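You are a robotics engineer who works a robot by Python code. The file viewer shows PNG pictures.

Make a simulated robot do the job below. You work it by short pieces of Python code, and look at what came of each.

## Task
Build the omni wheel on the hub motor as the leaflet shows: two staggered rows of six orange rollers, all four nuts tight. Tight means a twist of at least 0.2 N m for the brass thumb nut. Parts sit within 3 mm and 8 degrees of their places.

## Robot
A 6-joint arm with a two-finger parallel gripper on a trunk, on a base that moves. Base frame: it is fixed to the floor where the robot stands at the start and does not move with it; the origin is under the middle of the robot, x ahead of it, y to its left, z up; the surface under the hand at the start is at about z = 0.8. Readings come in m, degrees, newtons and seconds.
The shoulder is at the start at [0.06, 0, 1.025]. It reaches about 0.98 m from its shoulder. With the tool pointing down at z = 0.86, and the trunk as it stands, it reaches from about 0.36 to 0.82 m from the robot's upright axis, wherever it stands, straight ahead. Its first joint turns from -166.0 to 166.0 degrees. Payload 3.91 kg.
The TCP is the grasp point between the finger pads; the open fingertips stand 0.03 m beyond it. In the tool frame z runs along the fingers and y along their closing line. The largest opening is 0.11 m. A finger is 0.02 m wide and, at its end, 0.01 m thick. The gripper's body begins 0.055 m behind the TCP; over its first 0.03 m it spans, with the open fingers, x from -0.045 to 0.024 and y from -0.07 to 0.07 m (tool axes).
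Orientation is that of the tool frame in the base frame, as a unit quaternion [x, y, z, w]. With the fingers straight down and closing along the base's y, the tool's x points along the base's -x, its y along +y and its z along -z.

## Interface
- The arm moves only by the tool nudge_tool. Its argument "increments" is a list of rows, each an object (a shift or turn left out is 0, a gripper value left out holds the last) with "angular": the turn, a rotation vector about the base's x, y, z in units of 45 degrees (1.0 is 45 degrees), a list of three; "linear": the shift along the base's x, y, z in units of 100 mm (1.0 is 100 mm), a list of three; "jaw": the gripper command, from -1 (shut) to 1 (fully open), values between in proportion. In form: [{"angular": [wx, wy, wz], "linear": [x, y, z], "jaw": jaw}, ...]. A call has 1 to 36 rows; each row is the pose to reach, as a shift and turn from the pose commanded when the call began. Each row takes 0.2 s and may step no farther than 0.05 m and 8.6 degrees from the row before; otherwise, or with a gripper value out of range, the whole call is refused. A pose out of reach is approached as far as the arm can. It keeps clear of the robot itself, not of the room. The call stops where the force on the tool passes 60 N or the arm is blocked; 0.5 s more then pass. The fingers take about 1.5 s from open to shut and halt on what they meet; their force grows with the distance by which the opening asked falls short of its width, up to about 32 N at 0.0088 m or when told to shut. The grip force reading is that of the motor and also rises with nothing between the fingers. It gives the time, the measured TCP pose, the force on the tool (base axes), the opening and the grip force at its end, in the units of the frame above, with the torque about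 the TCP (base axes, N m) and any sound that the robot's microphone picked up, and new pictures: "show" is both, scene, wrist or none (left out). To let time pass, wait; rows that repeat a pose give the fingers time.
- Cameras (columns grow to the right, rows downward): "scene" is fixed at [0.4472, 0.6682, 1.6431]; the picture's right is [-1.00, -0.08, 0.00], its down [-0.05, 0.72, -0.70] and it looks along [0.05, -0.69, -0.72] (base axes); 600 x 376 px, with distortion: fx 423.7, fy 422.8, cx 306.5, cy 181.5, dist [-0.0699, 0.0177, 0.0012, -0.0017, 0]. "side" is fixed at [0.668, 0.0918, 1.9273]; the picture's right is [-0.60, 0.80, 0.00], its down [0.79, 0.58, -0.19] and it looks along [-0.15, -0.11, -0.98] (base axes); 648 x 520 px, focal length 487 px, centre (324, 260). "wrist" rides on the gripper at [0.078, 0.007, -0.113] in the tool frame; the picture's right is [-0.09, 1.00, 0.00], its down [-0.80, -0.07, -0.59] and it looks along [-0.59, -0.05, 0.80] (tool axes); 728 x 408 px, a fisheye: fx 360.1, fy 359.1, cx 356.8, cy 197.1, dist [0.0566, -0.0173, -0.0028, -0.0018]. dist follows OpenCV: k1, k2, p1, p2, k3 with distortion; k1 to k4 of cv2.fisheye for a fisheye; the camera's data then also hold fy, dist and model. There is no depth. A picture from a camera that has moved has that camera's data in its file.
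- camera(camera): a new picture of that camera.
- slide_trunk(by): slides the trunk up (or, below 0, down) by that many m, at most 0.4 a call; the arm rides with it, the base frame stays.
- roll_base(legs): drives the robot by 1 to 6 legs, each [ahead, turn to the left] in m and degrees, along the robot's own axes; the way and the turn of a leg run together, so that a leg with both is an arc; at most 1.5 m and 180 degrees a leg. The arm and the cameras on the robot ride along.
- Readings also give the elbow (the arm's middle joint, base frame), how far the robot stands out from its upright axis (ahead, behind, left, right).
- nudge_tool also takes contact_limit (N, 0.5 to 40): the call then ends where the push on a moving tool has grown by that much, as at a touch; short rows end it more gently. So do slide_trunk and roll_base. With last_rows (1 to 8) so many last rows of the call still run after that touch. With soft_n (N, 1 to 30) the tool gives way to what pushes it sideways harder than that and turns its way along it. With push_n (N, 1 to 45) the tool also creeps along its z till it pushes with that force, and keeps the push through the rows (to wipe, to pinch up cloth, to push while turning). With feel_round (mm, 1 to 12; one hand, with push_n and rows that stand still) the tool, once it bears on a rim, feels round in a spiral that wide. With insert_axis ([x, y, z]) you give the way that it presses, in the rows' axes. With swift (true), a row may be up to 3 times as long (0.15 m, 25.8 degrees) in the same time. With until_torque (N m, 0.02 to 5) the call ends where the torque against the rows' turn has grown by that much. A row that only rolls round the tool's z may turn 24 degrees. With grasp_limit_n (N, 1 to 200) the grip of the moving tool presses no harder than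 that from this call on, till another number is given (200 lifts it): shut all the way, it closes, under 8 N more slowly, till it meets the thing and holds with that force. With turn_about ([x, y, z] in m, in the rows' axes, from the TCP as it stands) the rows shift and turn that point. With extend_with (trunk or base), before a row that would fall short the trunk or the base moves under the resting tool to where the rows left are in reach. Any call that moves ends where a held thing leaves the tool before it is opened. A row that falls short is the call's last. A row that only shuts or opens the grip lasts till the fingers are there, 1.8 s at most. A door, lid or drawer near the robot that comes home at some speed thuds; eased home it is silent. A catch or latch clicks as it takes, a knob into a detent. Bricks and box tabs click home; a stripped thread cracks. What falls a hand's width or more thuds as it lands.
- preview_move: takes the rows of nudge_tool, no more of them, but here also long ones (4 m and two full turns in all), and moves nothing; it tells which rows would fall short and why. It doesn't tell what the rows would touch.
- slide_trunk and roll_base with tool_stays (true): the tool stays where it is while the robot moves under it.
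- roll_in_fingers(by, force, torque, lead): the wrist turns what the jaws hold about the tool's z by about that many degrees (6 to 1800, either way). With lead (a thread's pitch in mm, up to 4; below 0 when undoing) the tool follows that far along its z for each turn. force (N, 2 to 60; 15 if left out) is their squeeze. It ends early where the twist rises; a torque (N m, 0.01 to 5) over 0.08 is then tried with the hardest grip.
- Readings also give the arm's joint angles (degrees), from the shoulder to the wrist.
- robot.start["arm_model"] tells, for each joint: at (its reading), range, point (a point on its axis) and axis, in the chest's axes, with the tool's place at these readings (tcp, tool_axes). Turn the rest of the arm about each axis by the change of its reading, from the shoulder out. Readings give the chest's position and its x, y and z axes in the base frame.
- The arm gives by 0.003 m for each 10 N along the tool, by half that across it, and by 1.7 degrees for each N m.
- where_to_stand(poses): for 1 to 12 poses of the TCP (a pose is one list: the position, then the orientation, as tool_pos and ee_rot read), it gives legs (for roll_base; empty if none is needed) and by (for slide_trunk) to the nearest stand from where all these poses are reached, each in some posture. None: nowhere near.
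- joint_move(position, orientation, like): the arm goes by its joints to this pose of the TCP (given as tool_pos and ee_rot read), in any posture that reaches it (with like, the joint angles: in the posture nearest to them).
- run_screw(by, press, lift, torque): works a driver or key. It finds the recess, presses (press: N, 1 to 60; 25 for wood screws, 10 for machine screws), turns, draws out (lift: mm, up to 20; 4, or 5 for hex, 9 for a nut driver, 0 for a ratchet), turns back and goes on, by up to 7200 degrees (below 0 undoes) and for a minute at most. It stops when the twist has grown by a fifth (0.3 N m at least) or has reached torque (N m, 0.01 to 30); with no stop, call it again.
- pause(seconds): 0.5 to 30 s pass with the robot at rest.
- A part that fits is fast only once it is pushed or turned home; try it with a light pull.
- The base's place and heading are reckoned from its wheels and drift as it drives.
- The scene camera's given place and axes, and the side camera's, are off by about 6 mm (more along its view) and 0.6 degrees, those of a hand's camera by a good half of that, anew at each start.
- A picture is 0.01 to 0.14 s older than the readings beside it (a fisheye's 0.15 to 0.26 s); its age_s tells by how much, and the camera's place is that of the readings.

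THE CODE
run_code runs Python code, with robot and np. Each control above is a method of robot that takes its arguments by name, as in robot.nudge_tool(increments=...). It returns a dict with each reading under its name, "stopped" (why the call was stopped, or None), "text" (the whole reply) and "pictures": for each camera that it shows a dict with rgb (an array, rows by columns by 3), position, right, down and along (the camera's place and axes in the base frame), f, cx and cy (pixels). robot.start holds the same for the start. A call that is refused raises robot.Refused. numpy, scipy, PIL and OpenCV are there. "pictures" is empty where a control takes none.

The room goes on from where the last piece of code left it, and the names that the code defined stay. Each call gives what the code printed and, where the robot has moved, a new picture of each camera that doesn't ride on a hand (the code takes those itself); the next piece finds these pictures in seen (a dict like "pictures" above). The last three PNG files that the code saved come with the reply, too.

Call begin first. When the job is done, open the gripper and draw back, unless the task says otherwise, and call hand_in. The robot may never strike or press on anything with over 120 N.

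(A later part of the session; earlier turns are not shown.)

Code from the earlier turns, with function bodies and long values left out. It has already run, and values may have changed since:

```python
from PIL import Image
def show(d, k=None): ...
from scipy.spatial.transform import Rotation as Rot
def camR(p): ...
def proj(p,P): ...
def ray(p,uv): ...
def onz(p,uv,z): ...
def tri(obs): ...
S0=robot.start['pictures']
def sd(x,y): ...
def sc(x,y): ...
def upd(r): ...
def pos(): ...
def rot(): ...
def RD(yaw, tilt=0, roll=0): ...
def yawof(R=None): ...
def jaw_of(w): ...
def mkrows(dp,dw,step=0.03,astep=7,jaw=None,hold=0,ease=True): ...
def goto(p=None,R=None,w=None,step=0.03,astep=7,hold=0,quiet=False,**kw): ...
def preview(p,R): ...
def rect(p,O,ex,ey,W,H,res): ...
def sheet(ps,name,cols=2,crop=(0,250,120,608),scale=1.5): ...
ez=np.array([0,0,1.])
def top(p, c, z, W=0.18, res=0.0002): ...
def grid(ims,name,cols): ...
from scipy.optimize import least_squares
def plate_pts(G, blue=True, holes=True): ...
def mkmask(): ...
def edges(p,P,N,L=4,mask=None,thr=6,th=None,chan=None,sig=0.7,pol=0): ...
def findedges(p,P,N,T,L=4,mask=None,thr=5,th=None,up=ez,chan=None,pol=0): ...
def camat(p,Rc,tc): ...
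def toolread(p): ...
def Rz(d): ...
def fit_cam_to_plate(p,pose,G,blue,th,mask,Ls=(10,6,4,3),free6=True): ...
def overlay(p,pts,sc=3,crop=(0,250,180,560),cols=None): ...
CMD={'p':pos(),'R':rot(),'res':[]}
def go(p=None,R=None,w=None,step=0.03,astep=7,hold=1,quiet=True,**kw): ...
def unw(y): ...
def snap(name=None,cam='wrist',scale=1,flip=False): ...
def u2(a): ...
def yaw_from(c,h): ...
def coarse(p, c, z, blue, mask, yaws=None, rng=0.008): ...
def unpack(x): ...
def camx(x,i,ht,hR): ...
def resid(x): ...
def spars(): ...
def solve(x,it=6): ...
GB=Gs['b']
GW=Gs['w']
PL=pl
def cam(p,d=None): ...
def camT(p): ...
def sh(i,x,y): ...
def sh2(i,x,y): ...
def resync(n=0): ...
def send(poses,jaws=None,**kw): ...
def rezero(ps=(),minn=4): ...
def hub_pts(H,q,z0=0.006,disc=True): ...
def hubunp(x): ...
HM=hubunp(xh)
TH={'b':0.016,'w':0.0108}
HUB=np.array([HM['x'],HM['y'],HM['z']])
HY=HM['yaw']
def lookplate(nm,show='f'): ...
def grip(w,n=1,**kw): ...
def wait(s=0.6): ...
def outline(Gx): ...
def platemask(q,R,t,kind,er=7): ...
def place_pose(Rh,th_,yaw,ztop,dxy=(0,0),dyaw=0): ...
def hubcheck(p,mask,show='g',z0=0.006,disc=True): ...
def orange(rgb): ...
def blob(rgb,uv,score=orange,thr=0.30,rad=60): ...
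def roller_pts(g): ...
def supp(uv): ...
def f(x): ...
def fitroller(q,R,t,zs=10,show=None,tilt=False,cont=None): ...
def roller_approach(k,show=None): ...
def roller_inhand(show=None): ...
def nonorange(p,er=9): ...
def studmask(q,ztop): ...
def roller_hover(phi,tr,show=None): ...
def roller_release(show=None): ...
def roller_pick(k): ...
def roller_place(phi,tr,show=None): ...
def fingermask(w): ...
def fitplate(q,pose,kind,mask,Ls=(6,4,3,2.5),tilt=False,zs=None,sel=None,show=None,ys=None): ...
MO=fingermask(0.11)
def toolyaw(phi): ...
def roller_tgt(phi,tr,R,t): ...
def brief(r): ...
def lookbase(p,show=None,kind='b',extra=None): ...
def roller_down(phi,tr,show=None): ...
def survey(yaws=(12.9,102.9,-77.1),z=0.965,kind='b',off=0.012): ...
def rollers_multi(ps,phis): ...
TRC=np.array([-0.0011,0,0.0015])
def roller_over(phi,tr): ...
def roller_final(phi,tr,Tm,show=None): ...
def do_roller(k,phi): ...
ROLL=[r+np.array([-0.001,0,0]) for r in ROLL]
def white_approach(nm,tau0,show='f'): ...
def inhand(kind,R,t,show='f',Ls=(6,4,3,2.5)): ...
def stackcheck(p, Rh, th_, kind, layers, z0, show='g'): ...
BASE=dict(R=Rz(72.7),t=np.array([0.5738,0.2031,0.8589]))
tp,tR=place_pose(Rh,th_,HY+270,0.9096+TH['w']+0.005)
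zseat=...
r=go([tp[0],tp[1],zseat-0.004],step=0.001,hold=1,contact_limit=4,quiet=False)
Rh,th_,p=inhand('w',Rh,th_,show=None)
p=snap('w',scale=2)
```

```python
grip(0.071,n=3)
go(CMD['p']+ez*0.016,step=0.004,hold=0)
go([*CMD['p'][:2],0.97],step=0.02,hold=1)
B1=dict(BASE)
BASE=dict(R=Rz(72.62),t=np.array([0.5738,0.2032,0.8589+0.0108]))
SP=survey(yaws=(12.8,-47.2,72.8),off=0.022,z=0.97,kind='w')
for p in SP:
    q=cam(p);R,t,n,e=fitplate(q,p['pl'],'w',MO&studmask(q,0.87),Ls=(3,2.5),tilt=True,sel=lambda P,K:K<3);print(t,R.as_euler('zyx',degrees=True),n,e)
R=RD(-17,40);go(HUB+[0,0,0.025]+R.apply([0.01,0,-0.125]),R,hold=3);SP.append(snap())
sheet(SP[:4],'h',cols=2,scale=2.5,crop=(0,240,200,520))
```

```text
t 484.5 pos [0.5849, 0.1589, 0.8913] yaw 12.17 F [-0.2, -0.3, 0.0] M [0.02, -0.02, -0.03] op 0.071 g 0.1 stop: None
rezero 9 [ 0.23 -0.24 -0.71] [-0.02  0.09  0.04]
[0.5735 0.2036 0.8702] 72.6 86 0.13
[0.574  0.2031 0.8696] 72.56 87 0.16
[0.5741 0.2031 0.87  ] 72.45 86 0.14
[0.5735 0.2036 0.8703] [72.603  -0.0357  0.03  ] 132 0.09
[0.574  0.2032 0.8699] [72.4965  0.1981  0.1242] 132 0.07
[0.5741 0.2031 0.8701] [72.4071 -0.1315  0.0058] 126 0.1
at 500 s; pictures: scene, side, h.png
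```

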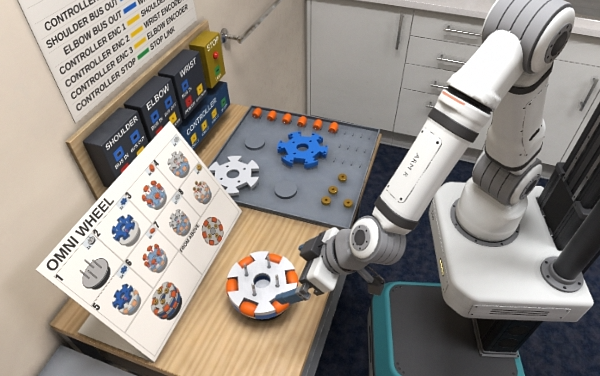

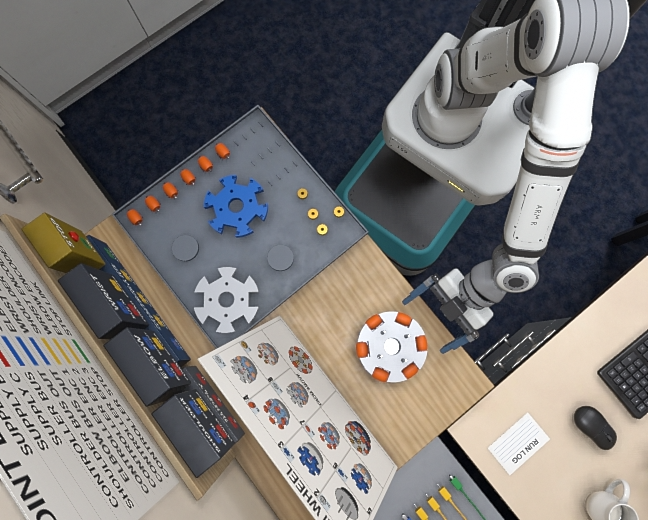

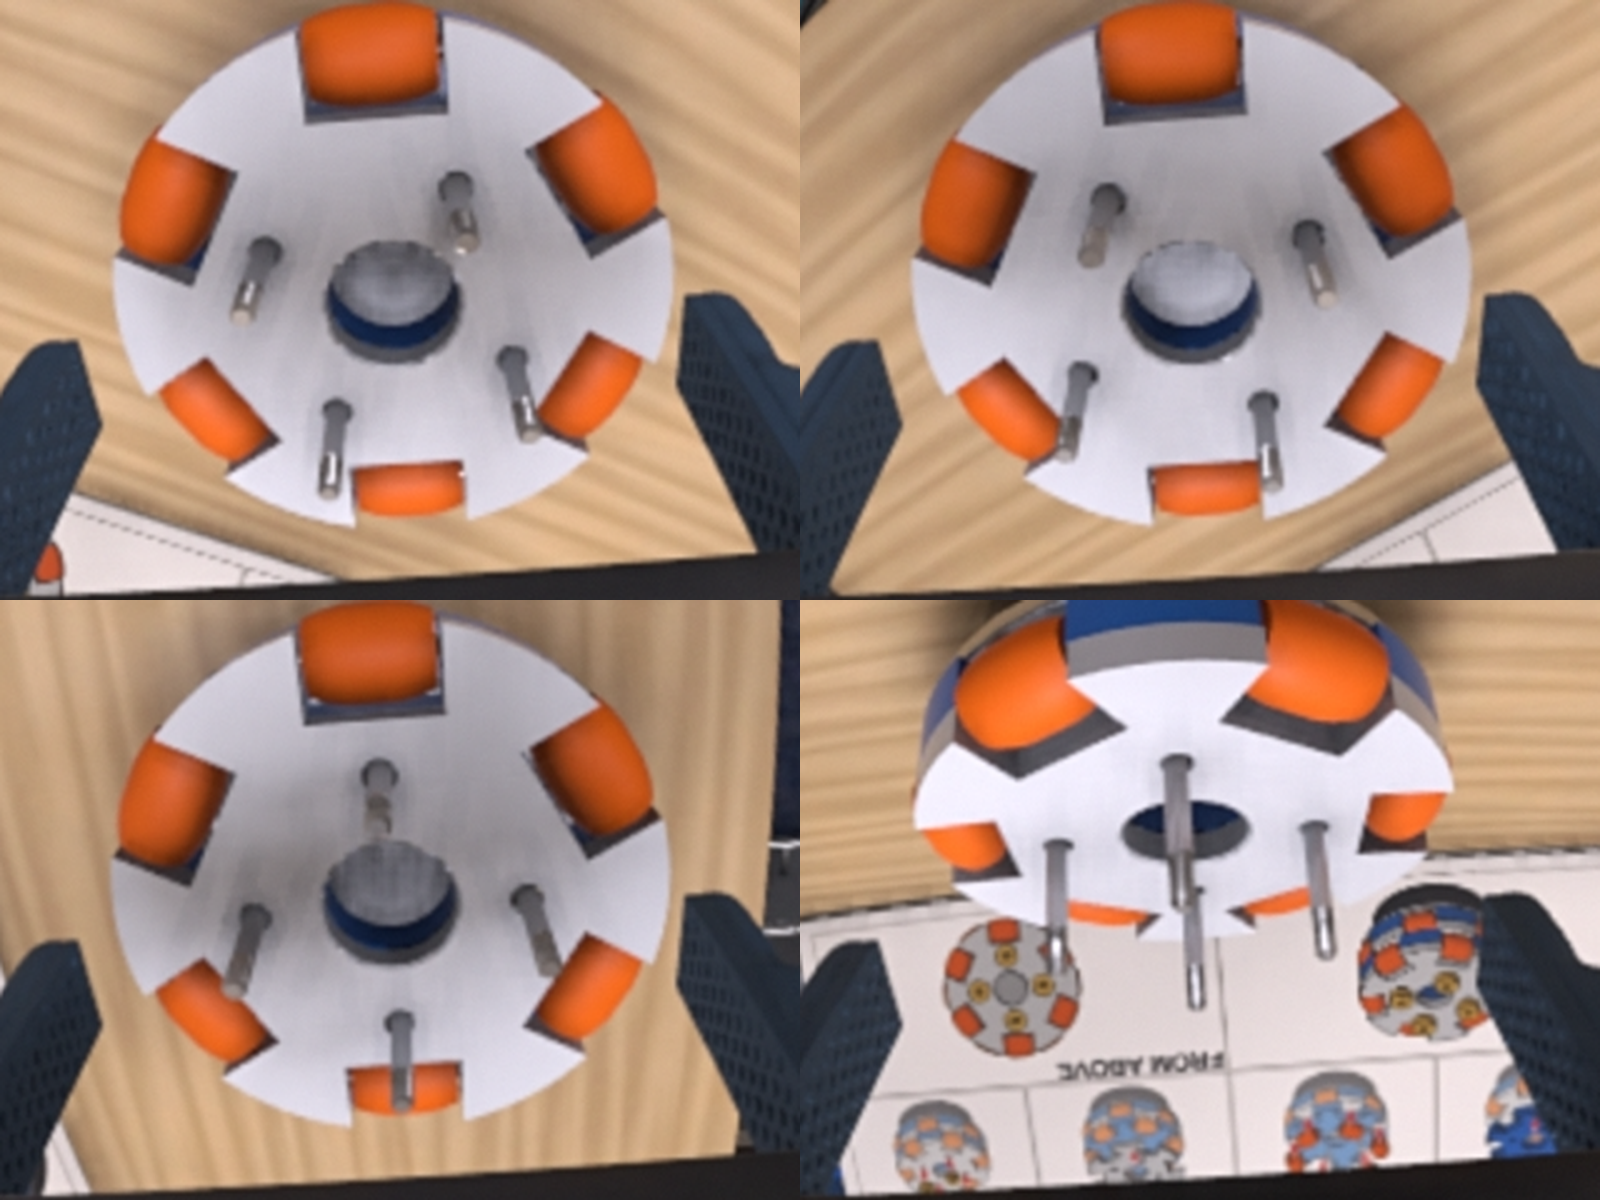

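```python
W1=dict(R=Rz(72.55),t=np.array([0.5739,0.2033,0.8700]))
go([0.52,0.15,1.0],RD(0),hold=0)
c=np.array([*PL['b1'][:2],0]);yw=PL['b1'][2]-90
go(c+[0,0,0.98],RD(yw),w=0.11,hold=0)
go(c+[0,0,0.90],hold=3)
t,y=lookplate('b1')
go([t[0],t[1],0.87],RD(y-90),hold=3)
t,y=lookplate('b1');assert np.linalg.norm(t[:2]-c[:2])<0.004
r=go([t[0],t[1],t[2]+0.016],RD(y-90),step=0.004,hold=2,contact_limit=4,quiet=False);assert not r['stopped']
t,y=lookplate('b1')
Rh=CMD['R'].inv()*Rz(y);th_=CMD['R'].inv().apply(t-CMD['p'])
r=grip(0.0,n=4,grasp_limit_n=200);assert abs(r['opening']-0.1)<0.002
go(CMD['p']+[0,0,0.02],step=0.005,hold=2,quiet=False)
print(wait())
Rh,th_,p=inhand('b',Rh,th_)
```

```text
b1 [ 0.5225 -0.2747  0.8344] 144.29 195 0.2
b1 [ 0.5223 -0.2745  0.8341] 144.34 188 0.23
t 509.5 pos [0.5223, -0.2759, 0.8496] yaw 54.26 F [-0.1, 0.5, 0.0] M [-0.01, 0.03, -0.02] op 0.1099 g 0.0 stop: None
b1 [ 0.5224 -0.2739  0.8338] 144.38 142 0.29
t 511.7 pos [0.5221, -0.2753, 0.8504] yaw 54.26 F [0.1, -0.4, -0.3] M [-0.01, 0.0, -0.03] op 0.0998 g 32.0 stop: None
t 513.1 pos [0.5231, -0.2759, 0.8691] yaw 54.26 F [-0.3, 0.4, -2.4] M [-0.02, -0.02, 0.0] op 0.0998 g 32.4 stop: None
[ 0.18  0.27 -2.75]
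in hand [-0.59  0.13 16.38] yaw 90.02 tilt [-0.07  0.15] 57 0.12
at 514 s; pictures: scene, side, f.png
```

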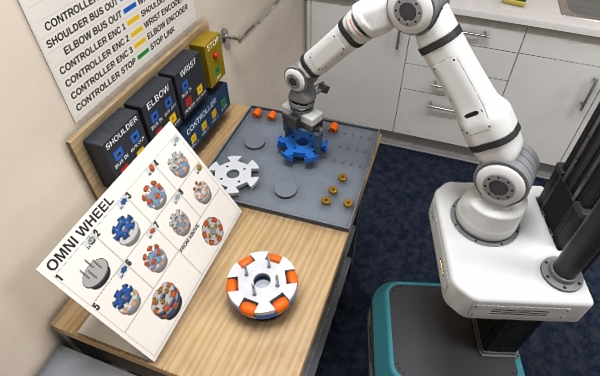

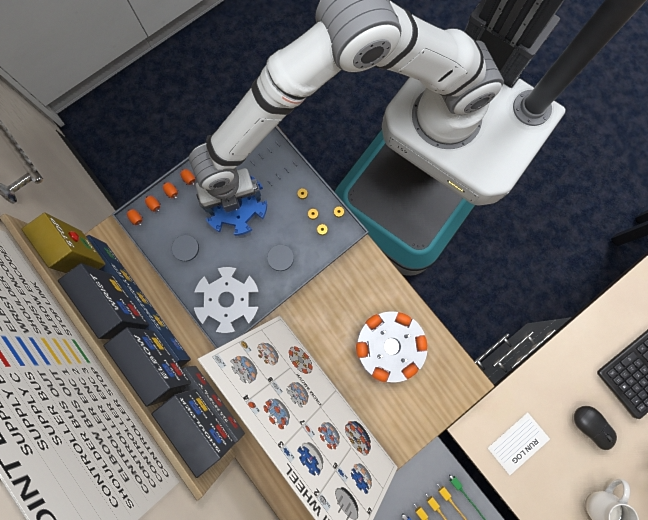

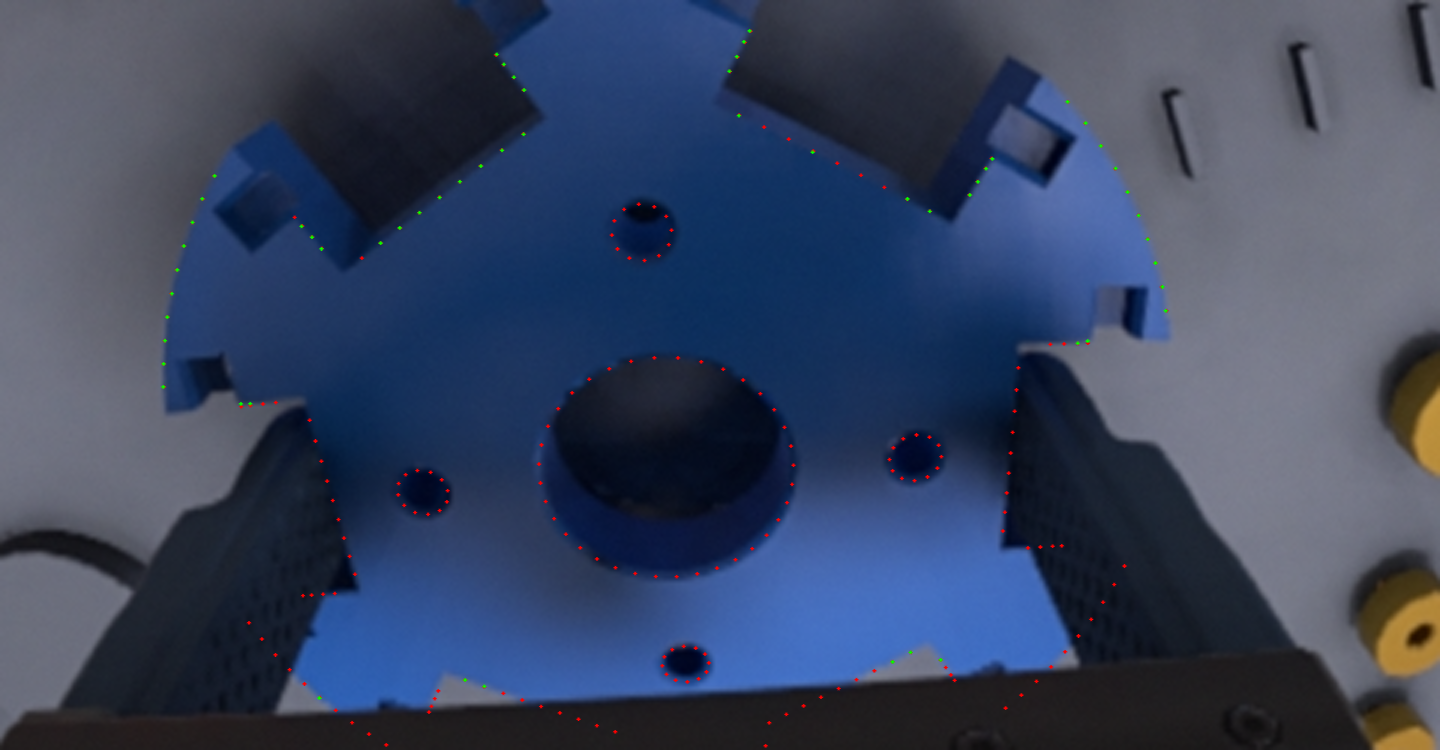

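```python
go([*CMD['p'][:2],0.995],step=0.02,hold=0)
tp,tR=place_pose(Rh,th_,HY+180,0.9096+TH['b']+0.005);print(tp,yawof(tR))
go([0.52,0.0,0.995],tR,step=0.02,astep=5,hold=0)
go([tp[0],tp[1],0.995],tR,step=0.02,astep=5,hold=2)
Rh,th_,p=inhand('b',Rh,th_,show=None)
tp,tR=place_pose(Rh,th_,HY+180,0.9096+TH['b']+0.005)
go(tp+[0,0,0.015],tR,step=0.01,hold=3,quiet=False)
Rh,th_,p=inhand('b',Rh,th_,show=None)
o1=stackcheck(p,Rh,th_,'b',[('w',W1['R'],W1['t'])],0.032,None)
go(tp,tR,step=0.005,hold=3,quiet=False)
Rh,th_,p=inhand('b',Rh,th_,show=None)
o2=stackcheck(p,Rh,th_,'b',[('w',W1['R'],W1['t'])],0.032)
```

```text
[0.5737 0.2028 0.947 ] 72.60308993992813
in hand [-0.58  0.09 16.44] yaw 90.01 tilt [-0.23  0.05] 64 0.13
t 523.8 pos [0.5747, 0.2031, 0.9607] yaw 72.75 F [0.4, 0.6, -4.8] M [0.01, -0.04, 0.01] op 0.0998 g 31.3 stop: None
in hand [-0.6   0.08 16.49] yaw 90.0 tilt [-0.19  0.04] 65 0.17
tool dev [-0.98  0.28  0.55 -0.01  0.    0.08] n [16, 6] sd [0.25 0.31 0.52] | plate off hub [ -0.97   0.29 103.64] yaw 0.07
t 525.3 pos [0.5737, 0.2034, 0.9461] yaw 72.75 F [-0.4, -0.2, -2.2] M [0.01, 0.0, -0.02] op 0.0998 g 32.0 stop: None
in hand [-0.61  0.07 16.53] yaw 89.94 tilt [-0.16  0.16] 65 0.18
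tool dev [-0.29  0.16  0.33  0.01  0.01  0.01] n [9, 12] sd [0.26 0.24 0.41] | plate off hub [-0.27  0.18 88.38] yaw -0.06
at 525 s; pictures: scene, side, g.png
```

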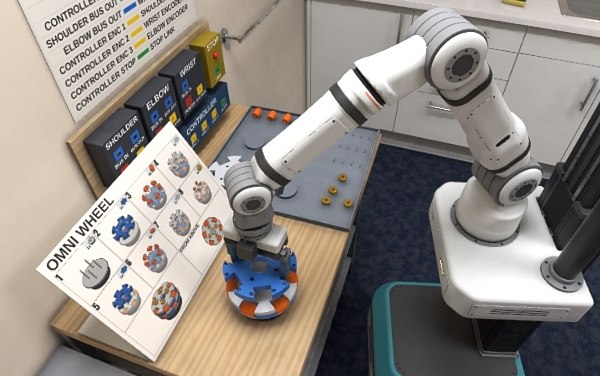

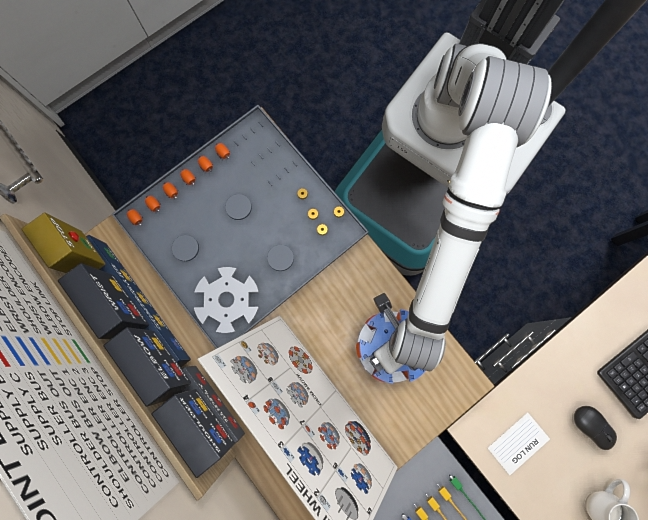

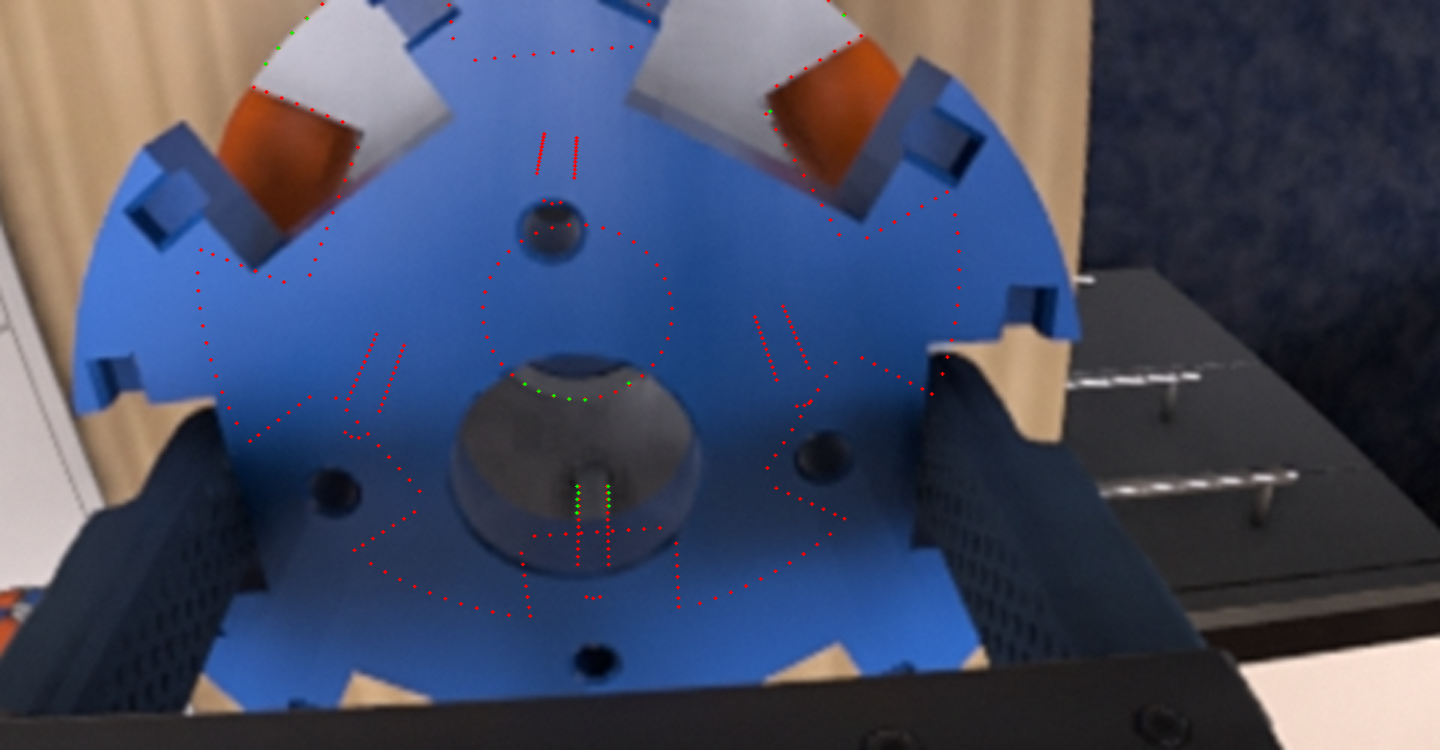

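```python
r=go(tp-ez*0.014,step=0.001,hold=1,contact_limit=3.5,quiet=False)
print(wait())
zseat=W1['t'][2]+TH['b']+th_[2]
if not r['stopped']:
    r=go([tp[0],tp[1],zseat+0.005],step=0.003,hold=2,contact_limit=4,quiet=False)
    print(wait())
if not r['stopped']:
    r=go([tp[0],tp[1],zseat-0.004],step=0.001,hold=1,contact_limit=4,quiet=False)
    print(wait(),CMD['p'],zseat)
p=snap('w',scale=2)
```

```text
t 528.7 pos [0.5739, 0.2031, 0.933] yaw 72.59 F [0.3, 0.9, -2.6] M [-0.01, -0.01, -0.05] op 0.0998 g 32.2 stop: None
[-0.75 -0.44 -2.35]
t 531.7 pos [0.5731, 0.2023, 0.9056] yaw 72.59 F [-0.5, -0.4, -2.3] M [0.01, 0.03, -0.01] op 0.0998 g 31.6 stop: None
[-0.6  -0.5  -2.77]
t 534.3 pos [0.5735, 0.2037, 0.9025] yaw 72.75 F [-0.2, 0.1, -1.4] M [-0.02, -0.05, -0.05] op 0.0998 g 32.0 stop: stopped in row 7:  touch
[-0.15  0.18 -1.79] [0.5736 0.2028 0.9025] 0.9025286985362092
at 535 s; pictures: scene, side, w.png
```

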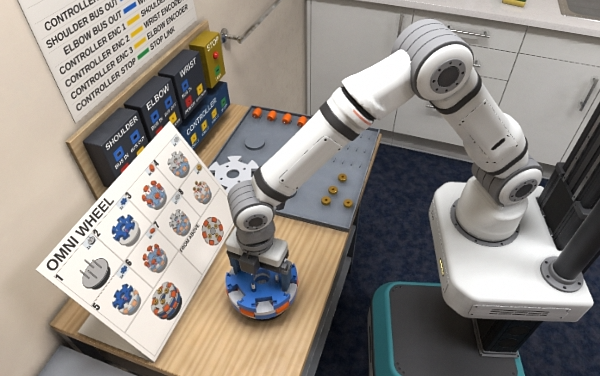

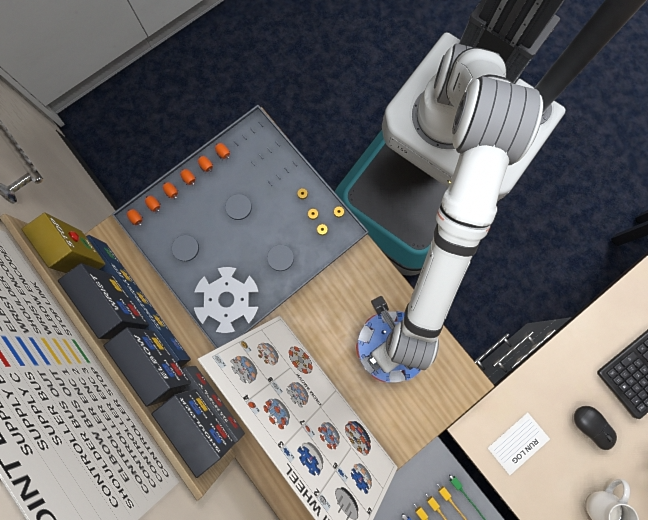

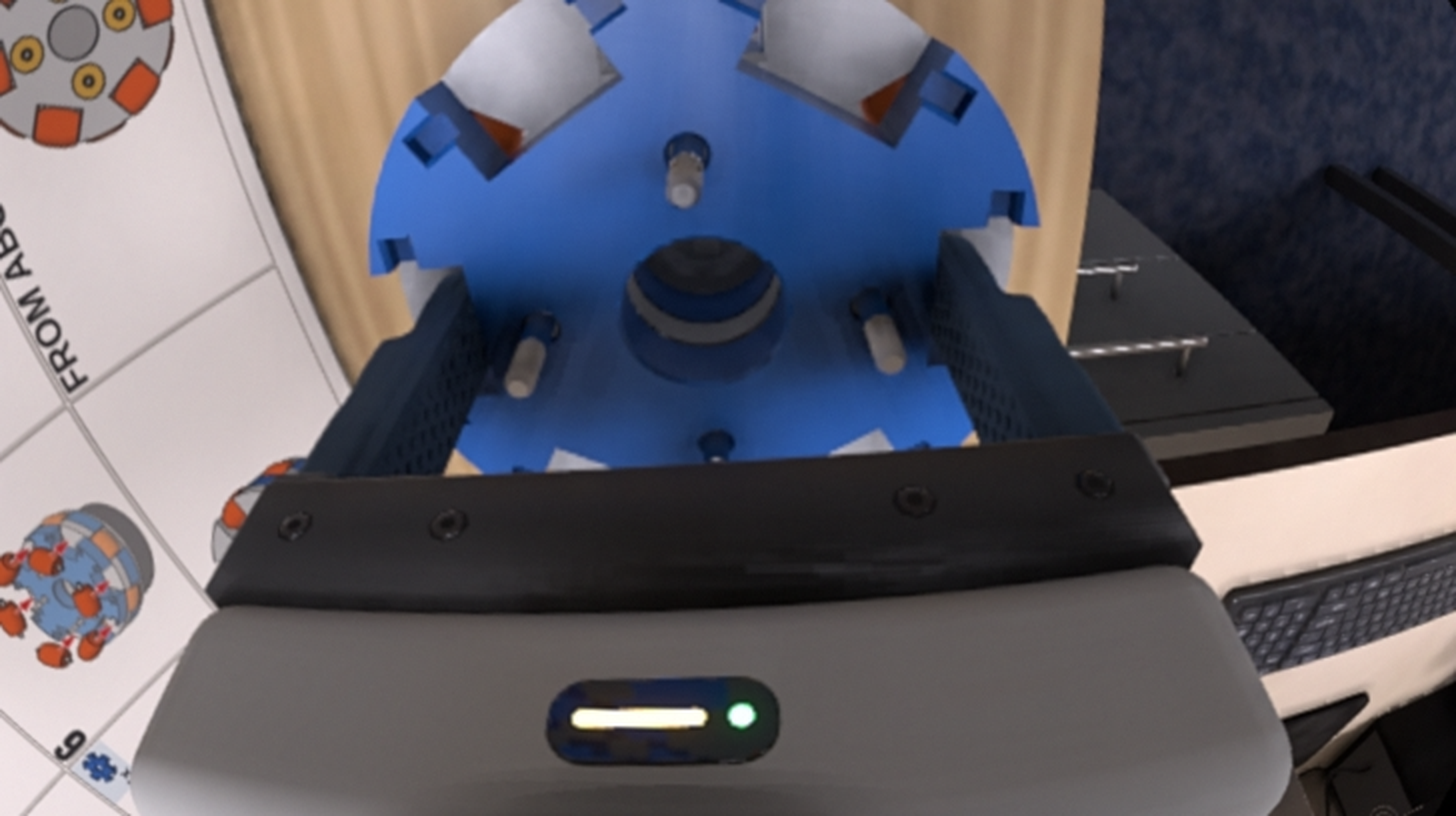

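```python
grip(0.11,n=3)
go(CMD['p']+ez*0.02,step=0.005,hold=0)
go([*CMD['p'][:2],0.99],step=0.02,hold=1)
BASE=dict(R=Rz(162.62),t=np.array([0.5738,0.2032,0.886]))
SP=survey(yaws=(72.6,12.6,-47.4),off=0.022,z=0.99,kind='b')
B2t=np.mean([p['pl'][1] for p in SP],0);B2y=np.mean([p['pl'][0].as_euler('zyx',degrees=True)[0] for p in SP]);print(B2t,B2y)
BASE=dict(R=Rz(B2y),t=B2t)
sheet(SP[:2],'h',cols=2,scale=2.5,crop=(0,240,200,520))
```

```text
t 535.8 pos [0.5738, 0.2038, 0.9022] yaw 72.75 F [0.1, 0.5, 0.0] M [0.01, 0.0, -0.01] op 0.11 g 0.2 stop: None
rezero 9 [-0.25  0.66  0.49] [-0.01  0.03 -0.13]
[0.5745 0.204  0.886 ] 162.73 171 0.15
[0.574  0.2036 0.8863] 162.91 163 0.15
[0.5737 0.2044 0.8862] 162.75 163 0.14
[0.5741 0.204  0.8862] 162.79522167496748
at 545 s; pictures: scene, side, h.png
```

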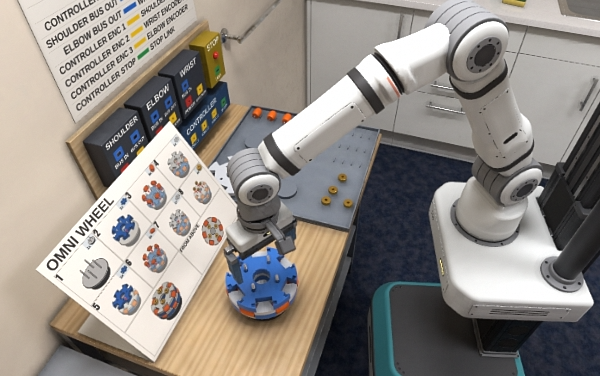

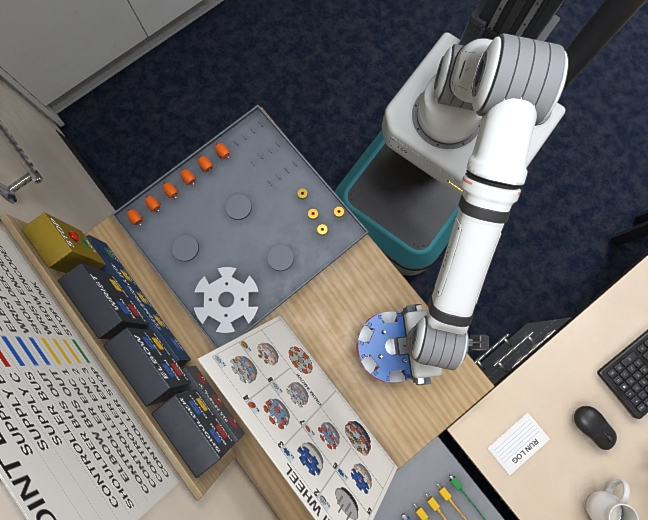

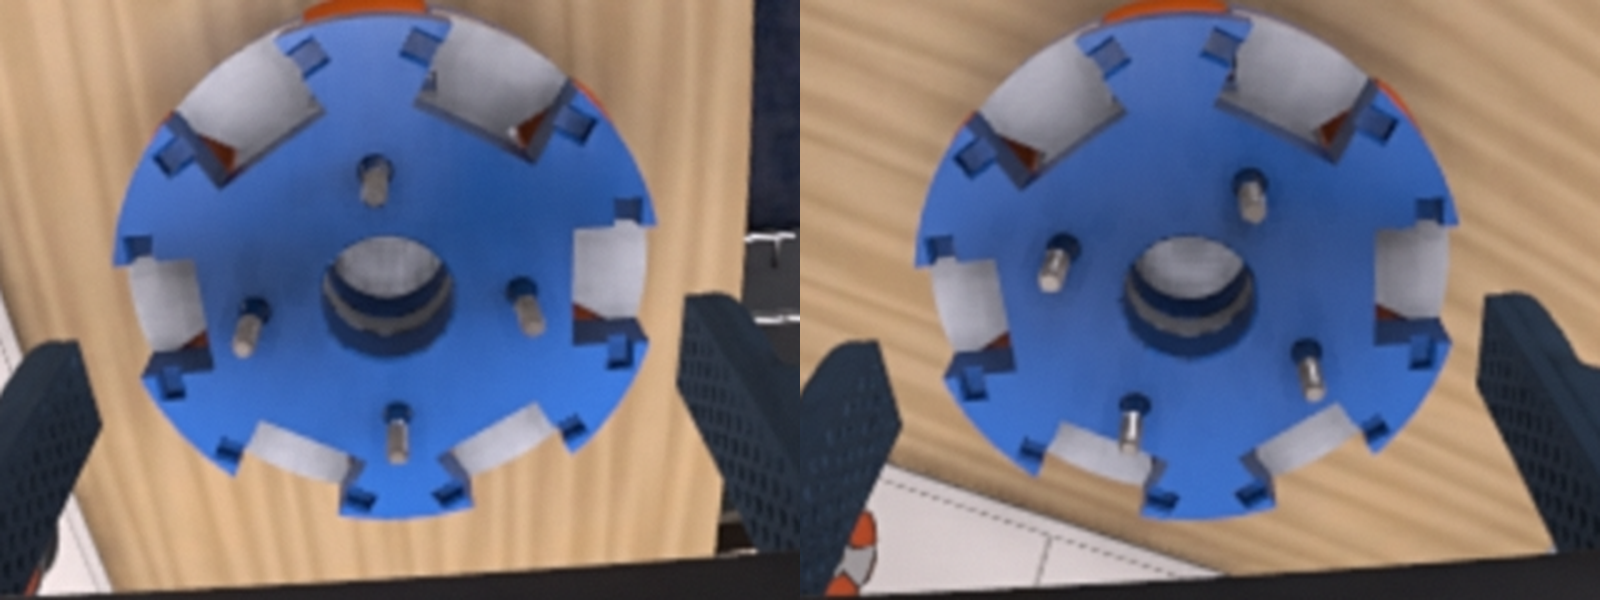

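```python
ps=[do_roller(6,B2y-180),do_roller(7,B2y-120)]
sheet(ps,'h',cols=2,scale=2.5,crop=(0,240,200,520))
```

```text
roller 6 [ 0.433  -0.3882  0.8207] [1.  1.1 0. ] -13.5 0.29
roller 6 [ 0.4318 -0.3876  0.8213] [-0.2  1.8  0.6] -13.7 0.27
t 554.0 pos [0.4321, -0.3898, 0.8556] yaw -13.89 F [0.3, -0.4, -0.8] M [-0.02, 0.0, 0.02] op 0.041 g 0.1 stop: None
t 555.6 pos [0.4326, -0.3898, 0.8553] yaw -13.89 F [0.4, -0.2, 0.7] M [0.0, -0.02, -0.04] op 0.0313 g 15.4 stop: None
roller in hand [-0.21  0.11 33.47] -0.2 0.28 op 0.0312
roller in hand [-0.1  -0.06 33.54] -0.3 0.47 op 0.0312
base [-0.81 -0.6   0.57] -0.07 75 0.14 | 
base [-0.02 -0.98  0.55] -0.04 76 0.15 | resid [ 0.8  -0.36 -9.02]
base [-0.97 -0.36  0.39] -0.07 68 0.13 | resid [-0.96  0.58 -6.16]
t 569.7 pos [0.6351, 0.1848, 0.9184] yaw -17.14 F [-1.2, 0.1, 1.9] M [0.0, 0.06, -0.01] op 0.0312 g 15.7 stop: stopped in row 11: touch
base [-0.85 -0.17  0.47] -0.1 64 0.16 | touch [-0.56  0.45  1.74] resid [-0.37  0.46  0.69]
t 571.2 pos [0.6353, 0.1848, 0.9181] yaw -17.14 F [0.1, -0.9, -0.5] M [0.01, -0.01, 0.01] op 0.0412 g 0.0 stop: None
base [-0.76 -0.29  0.55] 0.01 62 0.15 | seated: radius 64.24 angle -17.62 dz -2.31 yaw -17.5 e 0.33
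roller 7 [ 0.4841 -0.4006  0.8207] [2.  1.2 0. ] -13.5 0.29
roller 7 [ 0.4835 -0.4005  0.8214] [1.4 1.2 0.7] -13.7 0.25
t 582.7 pos [0.4828, -0.4008, 0.8557] yaw -14.01 F [0.0, 0.0, 0.3] M [0.02, -0.02, -0.01] op 0.0411 g 0.0 stop: None
t 584.3 pos [0.4831, -0.4006, 0.8554] yaw -14.14 F [0.0, 1.5, 0.7] M [0.04, 0.0, 0.01] op 0.0313 g 12.2 stop: None
roller in hand [ 0.33  0.08 33.52] 0.1 0.25 op 0.0313
roller in hand [ 0.37 -0.01 33.59] -0.4 0.54 op 0.0313
base [-0.21 -0.73  0.63] 0.28 64 0.13 | 
base [-0.   -0.94  0.74] 0.2 65 0.18 | resid [ 0.27 -0.28 -8.88]
base [-0.47 -0.29  0.66] 0.18 59 0.21 | resid [-0.45  0.64 -6.08]
t 598.9 pos [0.6205, 0.246, 0.9192] yaw 42.56 F [-1.1, -0.1, 0.7] M [-0.01, 0.0, -0.03] op 0.0313 g 12.4 stop: stopped in row 10: touch
base [-0.1  -0.14  0.42] 0.12 54 0.14 | touch [-0.59  0.01  0.9 ] resid [ 0.18  0.41 -0.11]
t 600.6 pos [0.6207, 0.2461, 0.9189] yaw 42.56 F [0.8, 0.5, -0.1] M [-0.02, 0.03, 0.01] op 0.0414 g 0.0 stop: None
base [-0.87 -0.33  0.38] 0.26 49 0.17 | seated: radius 62.84 angle 42.93 dz -1.00 yaw 43.5 e 0.48
at 603 s; pictures: scene, side, h.png
```

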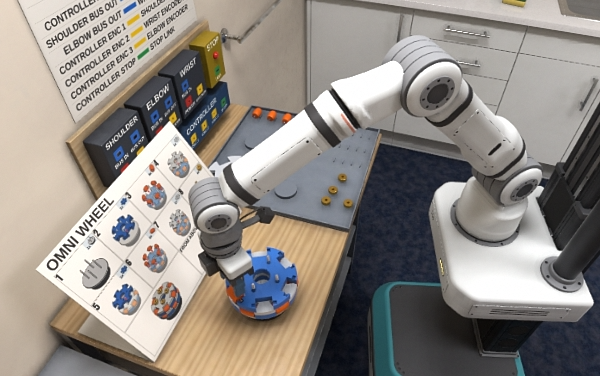

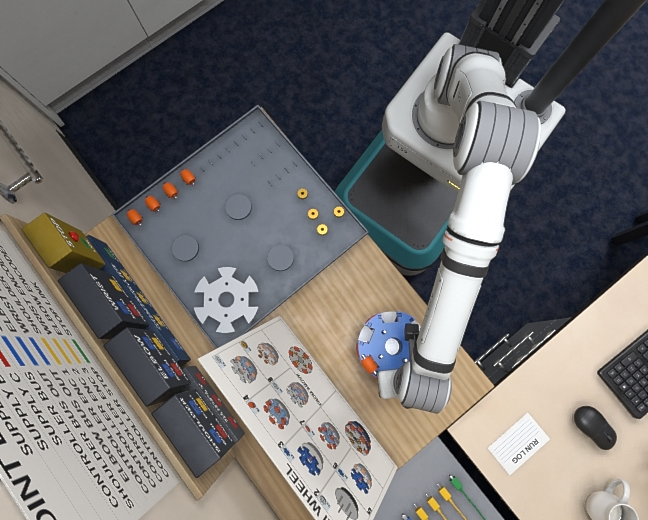

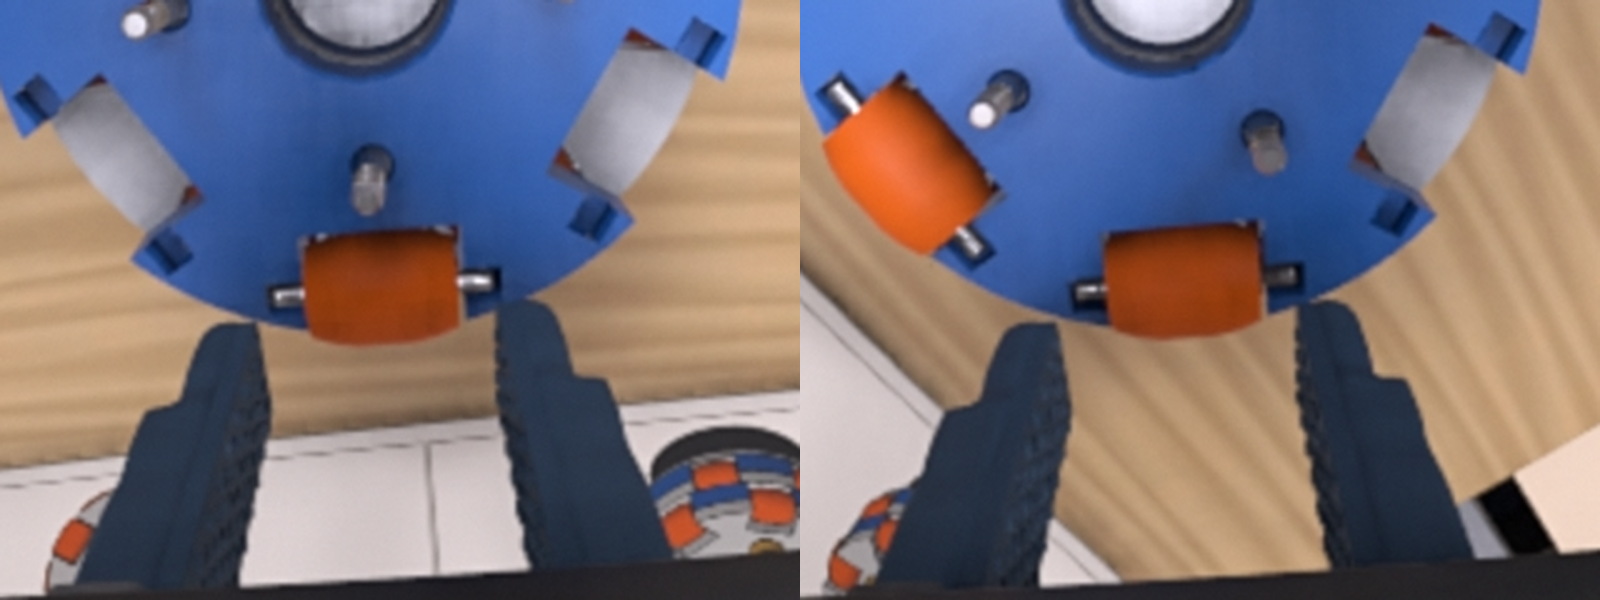

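```python
for k in range(8,12): ROLL[k]=ROLL[k]+np.array([0.0015+0.0005*(k-7),0.001,0])
ps=[do_roller(8,B2y-60),do_roller(9,B2y)]
sheet(ps,'h',cols=2,scale=2.5,crop=(0,240,200,520))
print('stop button',tri([(S0['side'],(75,236)),(S0['scene'],(216,56))]))
print('stop box near top corner',tri([(S0['side'],(47,213)),(S0['scene'],(220,33))]))
print('stop box near bottom corner',tri([(S0['side'],(86,236)),(S0['scene'],(226,72))]))
print(ROLL[11])
print(robot.where_to_stand(poses=[[*map(float,ROLL[11][:2]),z,*map(float,RD(-13.9).as_quat())] for z in(0.85,0.885,0.98)])['text'])
```

```text
roller 8 [ 0.5347 -0.4132  0.8207] [ 0.6 -0.   0. ] -13.6 0.29
roller 8 [ 0.5338 -0.4129  0.8214] [-0.3  0.2  0.7] -13.9 0.28
t 612.7 pos [0.5343, -0.4136, 0.8548] yaw -13.78 F [0.2, -0.7, 0.1] M [0.02, 0.01, 0.03] op 0.041 g 0.0 stop: None
t 614.3 pos [0.5348, -0.4132, 0.8546] yaw -13.78 F [0.6, 0.3, -0.7] M [-0.02, 0.0, -0.04] op 0.0313 g 13.8 stop: None
roller in hand [ 0.39  0.01 33.52] -0.0 0.26 op 0.0313
roller in hand [ 0.47 -0.33 33.55] 0.7 0.77 op 0.0313
base [-0.61 -0.03  0.19] 0.26 64 0.19 | 
base [0.19 0.12 0.34] 0.25 64 0.13 | resid [ 0.8   0.15 -8.84]
base [-0.65  0.09  0.14] 0.21 57 0.22 | resid [-0.78 -0.02 -6.2 ]
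t 628.7 pos [0.5593, 0.2639, 0.9192] yaw 102.59 F [-0.1, -1.4, 1.6] M [0.02, -0.02, 0.0] op 0.0313 g 13.4 stop: stopped in row 10: touch
base [-0.67  0.76  0.46] 0.27 54 0.3 | touch [-0.41 -0.51  1.72] resid [-0.47  0.65 -0.07]
t 630.2 pos [0.5595, 0.2639, 0.9189] yaw 102.59 F [0.8, -0.8, 0.0] M [0.02, 0.04, 0.02] op 0.041 g 0.0 stop: None
base [-0.69  0.62  0.64] 0.32 50 0.22 | seated: radius 62.46 angle 102.95 dz -0.27 yaw 102.6 e 0.45
roller 9 [ 0.5848 -0.4255  0.8208] [0.1 0.1 0.1] -13.1 0.58
roller 9 [ 0.5845 -0.4257  0.822 ] [-0.2 -0.1  1.3] -13.5 0.29
t 642.5 pos [0.584, -0.4276, 0.8564] yaw -13.89 F [0.3, -0.1, -0.2] M [-0.01, -0.02, 0.01] op 0.0413 g 0.1 stop: None
t 644.2 pos [0.5852, -0.4282, 0.8549] yaw -13.89 F [-0.5, 0.0, 0.9] M [0.03, 0.01, 0.0] op 0.0314 g 15.8 stop: None
roller in hand [ 0.95  0.23 33.56] 1.4 0.38 op 0.0313
roller in hand [ 0.81  0.4  33.49] 1.9 0.71 op 0.0313
base [-0.45  0.01  0.44] 0.01 63 0.27 | 
base [-1.25 -0.13  0.45] -0.0 63 0.23 | resid [-0.8  -0.13 -8.99]
base [-1.43 -0.02  0.62] 0.19 56 0.36 | resid [-0.24 -0.09 -5.83]
t 659.1 pos [0.5135, 0.2229, 0.9198] yaw 162.75 F [0.1, 0.3, 1.5] M [0.01, -0.01, -0.02] op 0.0313 g 15.4 stop: stopped in row 8:  touch
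base [-1.15 -0.57 -0.1 ] -0.14 50 0.13 | touch [ 0.15 -0.37  1.67] resid [ 0.27 -0.24 -1.19]
t 660.6 pos [0.5136, 0.223, 0.9197] yaw 162.75 F [0.4, 0.2, -1.1] M [0.01, 0.0, -0.02] op 0.0411 g 0.1 stop: None
base [-1.69  0.18 -0.37] 0.08 51 0.23 | seated: radius 65.21 angle 162.68 dz -3.62 yaw 162.5 e 0.33
stop button (array([ 0.7821, -0.415 ,  1.027 ]), [array([-1.5,  4.7]), array([ 3.2, -0.7])])
stop box near top corner (array([ 0.7734, -0.4559,  1.0781]), [array([-1.4,  4.4]), array([ 2.8, -0.7])])
stop box near bottom corner (array([ 0.7719, -0.4376,  0.9593]), [array([-0.6,  1.9]), array([ 1.3, -0.3])])
[ 0.6859 -0.4504  0.8207]
legs: [[0.0, -63.4], [0.1677, 0.0], [0.0, 48.4]]
by: 0.1
at 663 s; pictures: scene, side, h.png
```

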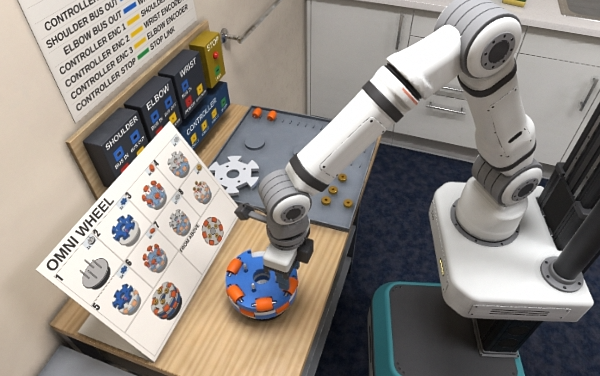

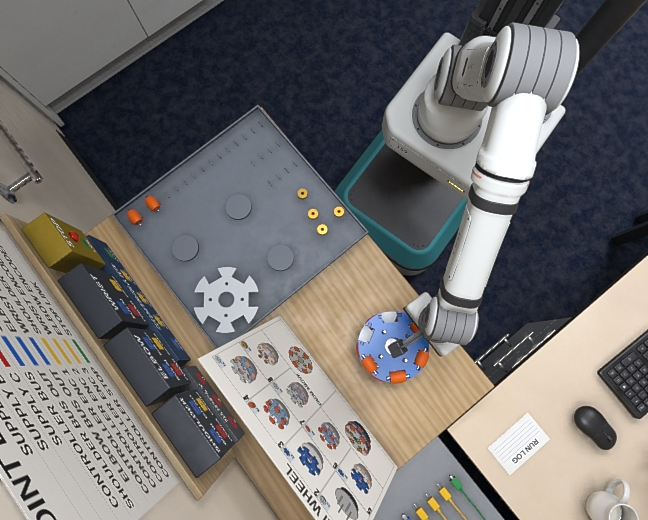

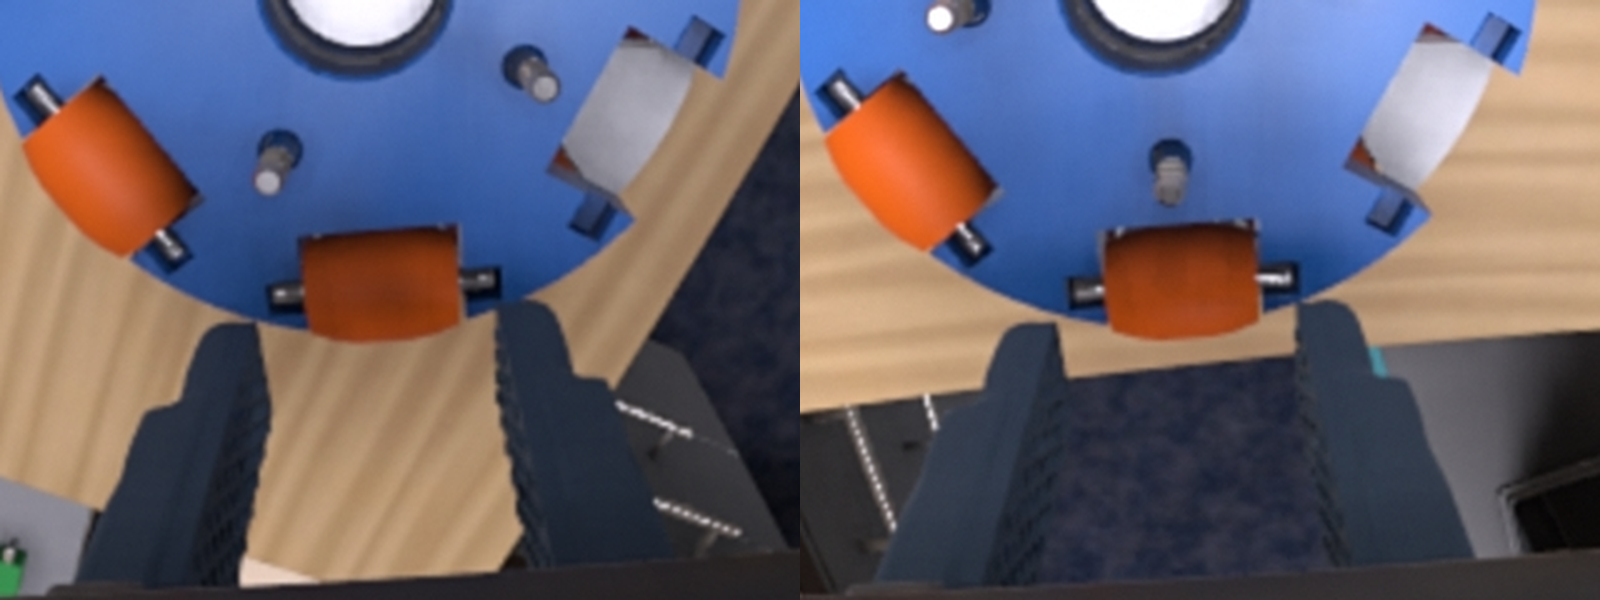

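```python
def roller_pick_tilt(k,tl=15):
    t=ROLL[k].copy();yw=-13.9;Rt=RD(yw,tl);at=lambda t,h:t-Rt.apply([0,0,0.0335+h])
    go([*CMD['p'][:2],0.99],hold=0)
    go([0.52,-0.15,0.99],RD(yw),w=0.046,hold=0)
    preview(at(t,0.031),Rt)
    go(at(t,0.11),Rt,hold=1)
    go(at(t,0.031),step=0.02,hold=3)
    p=snap();R,t2,e=fitroller(cam(p),Rz(yw),t);print('roller',k,t2,((t2-t)*1e3).round(1),e)
    assert e<0.7 and np.linalg.norm(t2-t)<0.005
    go(at(t2,0.0135),w=0.041,hold=3)
    p=snap();R,t2,e=fitroller(cam(p),Rz(yw),t2,zs=2);print('roller',k,t2,((t2-t)*1e3).round(1),e)
    assert e<0.7 and np.linalg.norm(t2-t)<0.005
    r=go(at(t2,0),step=0.004,hold=2,contact_limit=3.5,quiet=False);assert not r['stopped'];print(r['joint angles'])
    r=grip(0.0,n=3,grasp_limit_n=15);assert 0.029<r['opening']<0.033
    r=go(CMD['p']+[0,0,0.012],step=0.004,hold=2);assert not r['stopped']
    R,t,p,e=roller_inhand('f');assert e<0.8 and np.linalg.norm(t-[0,0,0.0335])<0.003
    go(CMD['p']+[-0.04,0.01,0.07],step=0.02,hold=0)
    go([0.52,-0.2,0.98],RD(yw),hold=1)
    return t
tr=roller_pick_tilt(10)+TRC
roller_over(B2y+60,tr);ps=[roller_down(B2y+60,tr)]
sheet(ps,'h',cols=1,scale=2.5,crop=(0,240,200,520))
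```

```text
every row is in reach
roller 10 [ 0.6332 -0.4376  0.8207] [-2.2  0.4 -0. ] 0.28
roller 10 [ 0.6337 -0.4375  0.8203] [-1.6  0.5 -0.4] 0.25
t 676.3 pos [0.6252, -0.4357, 0.8518] yaw -13.64 F [-1.3, -0.2, 0.0] M [0.01, -0.01, 0.03] op 0.0413 g 0.0 stop: None
[39.6, 53.2, 0.0, 72.1, 10.1, 41.7, -32.5]
t 677.9 pos [0.6266, -0.4364, 0.8541] yaw -13.78 F [-0.5, -0.4, 1.0] M [0.02, 0.05, -0.03] op 0.0314 g 16.4 stop: None
roller in hand [ 0.47  0.01 33.53] 0.3 0.4 op 0.0314
roller in hand [ 0.52  0.07 33.56] 0.9 0.6 op 0.0314
base [-0.43 -0.22  0.11] -0.1 64 0.25 | 
base [-0.71 -0.44 -0.37] -0.13 63 0.15 | resid [-0.29 -0.2  -9.47]
base [-0.79  0.22 -0.4 ] -0.15 59 0.23 | resid [-0.1   0.69 -6.03]
t 693.7 pos [0.5269, 0.1602, 0.92] yaw -137.04 F [0.7, -0.6, 2.0] M [0.04, 0.01, -0.03] op 0.0314 g 15.7 stop: stopped in row 10: touch
base [-1.25 -0.48  0.52] 0.25 54 0.31 | touch [-0.11 -0.04  0.89] resid [-0.2  -0.69 -0.79]
t 695.2 pos [0.527, 0.1602, 0.9198] yaw -137.04 F [0.7, -0.2, 0.3] M [0.01, 0.01, 0.02] op 0.0413 g 0.1 stop: None
base [-1.34 -0.07  0.39] 0.13 51 0.26 | seated: radius 63.42 angle -137.40 dz -2.30 yaw -137.1 e 0.41
at 698 s; pictures: scene, side, f.png, h.png
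```

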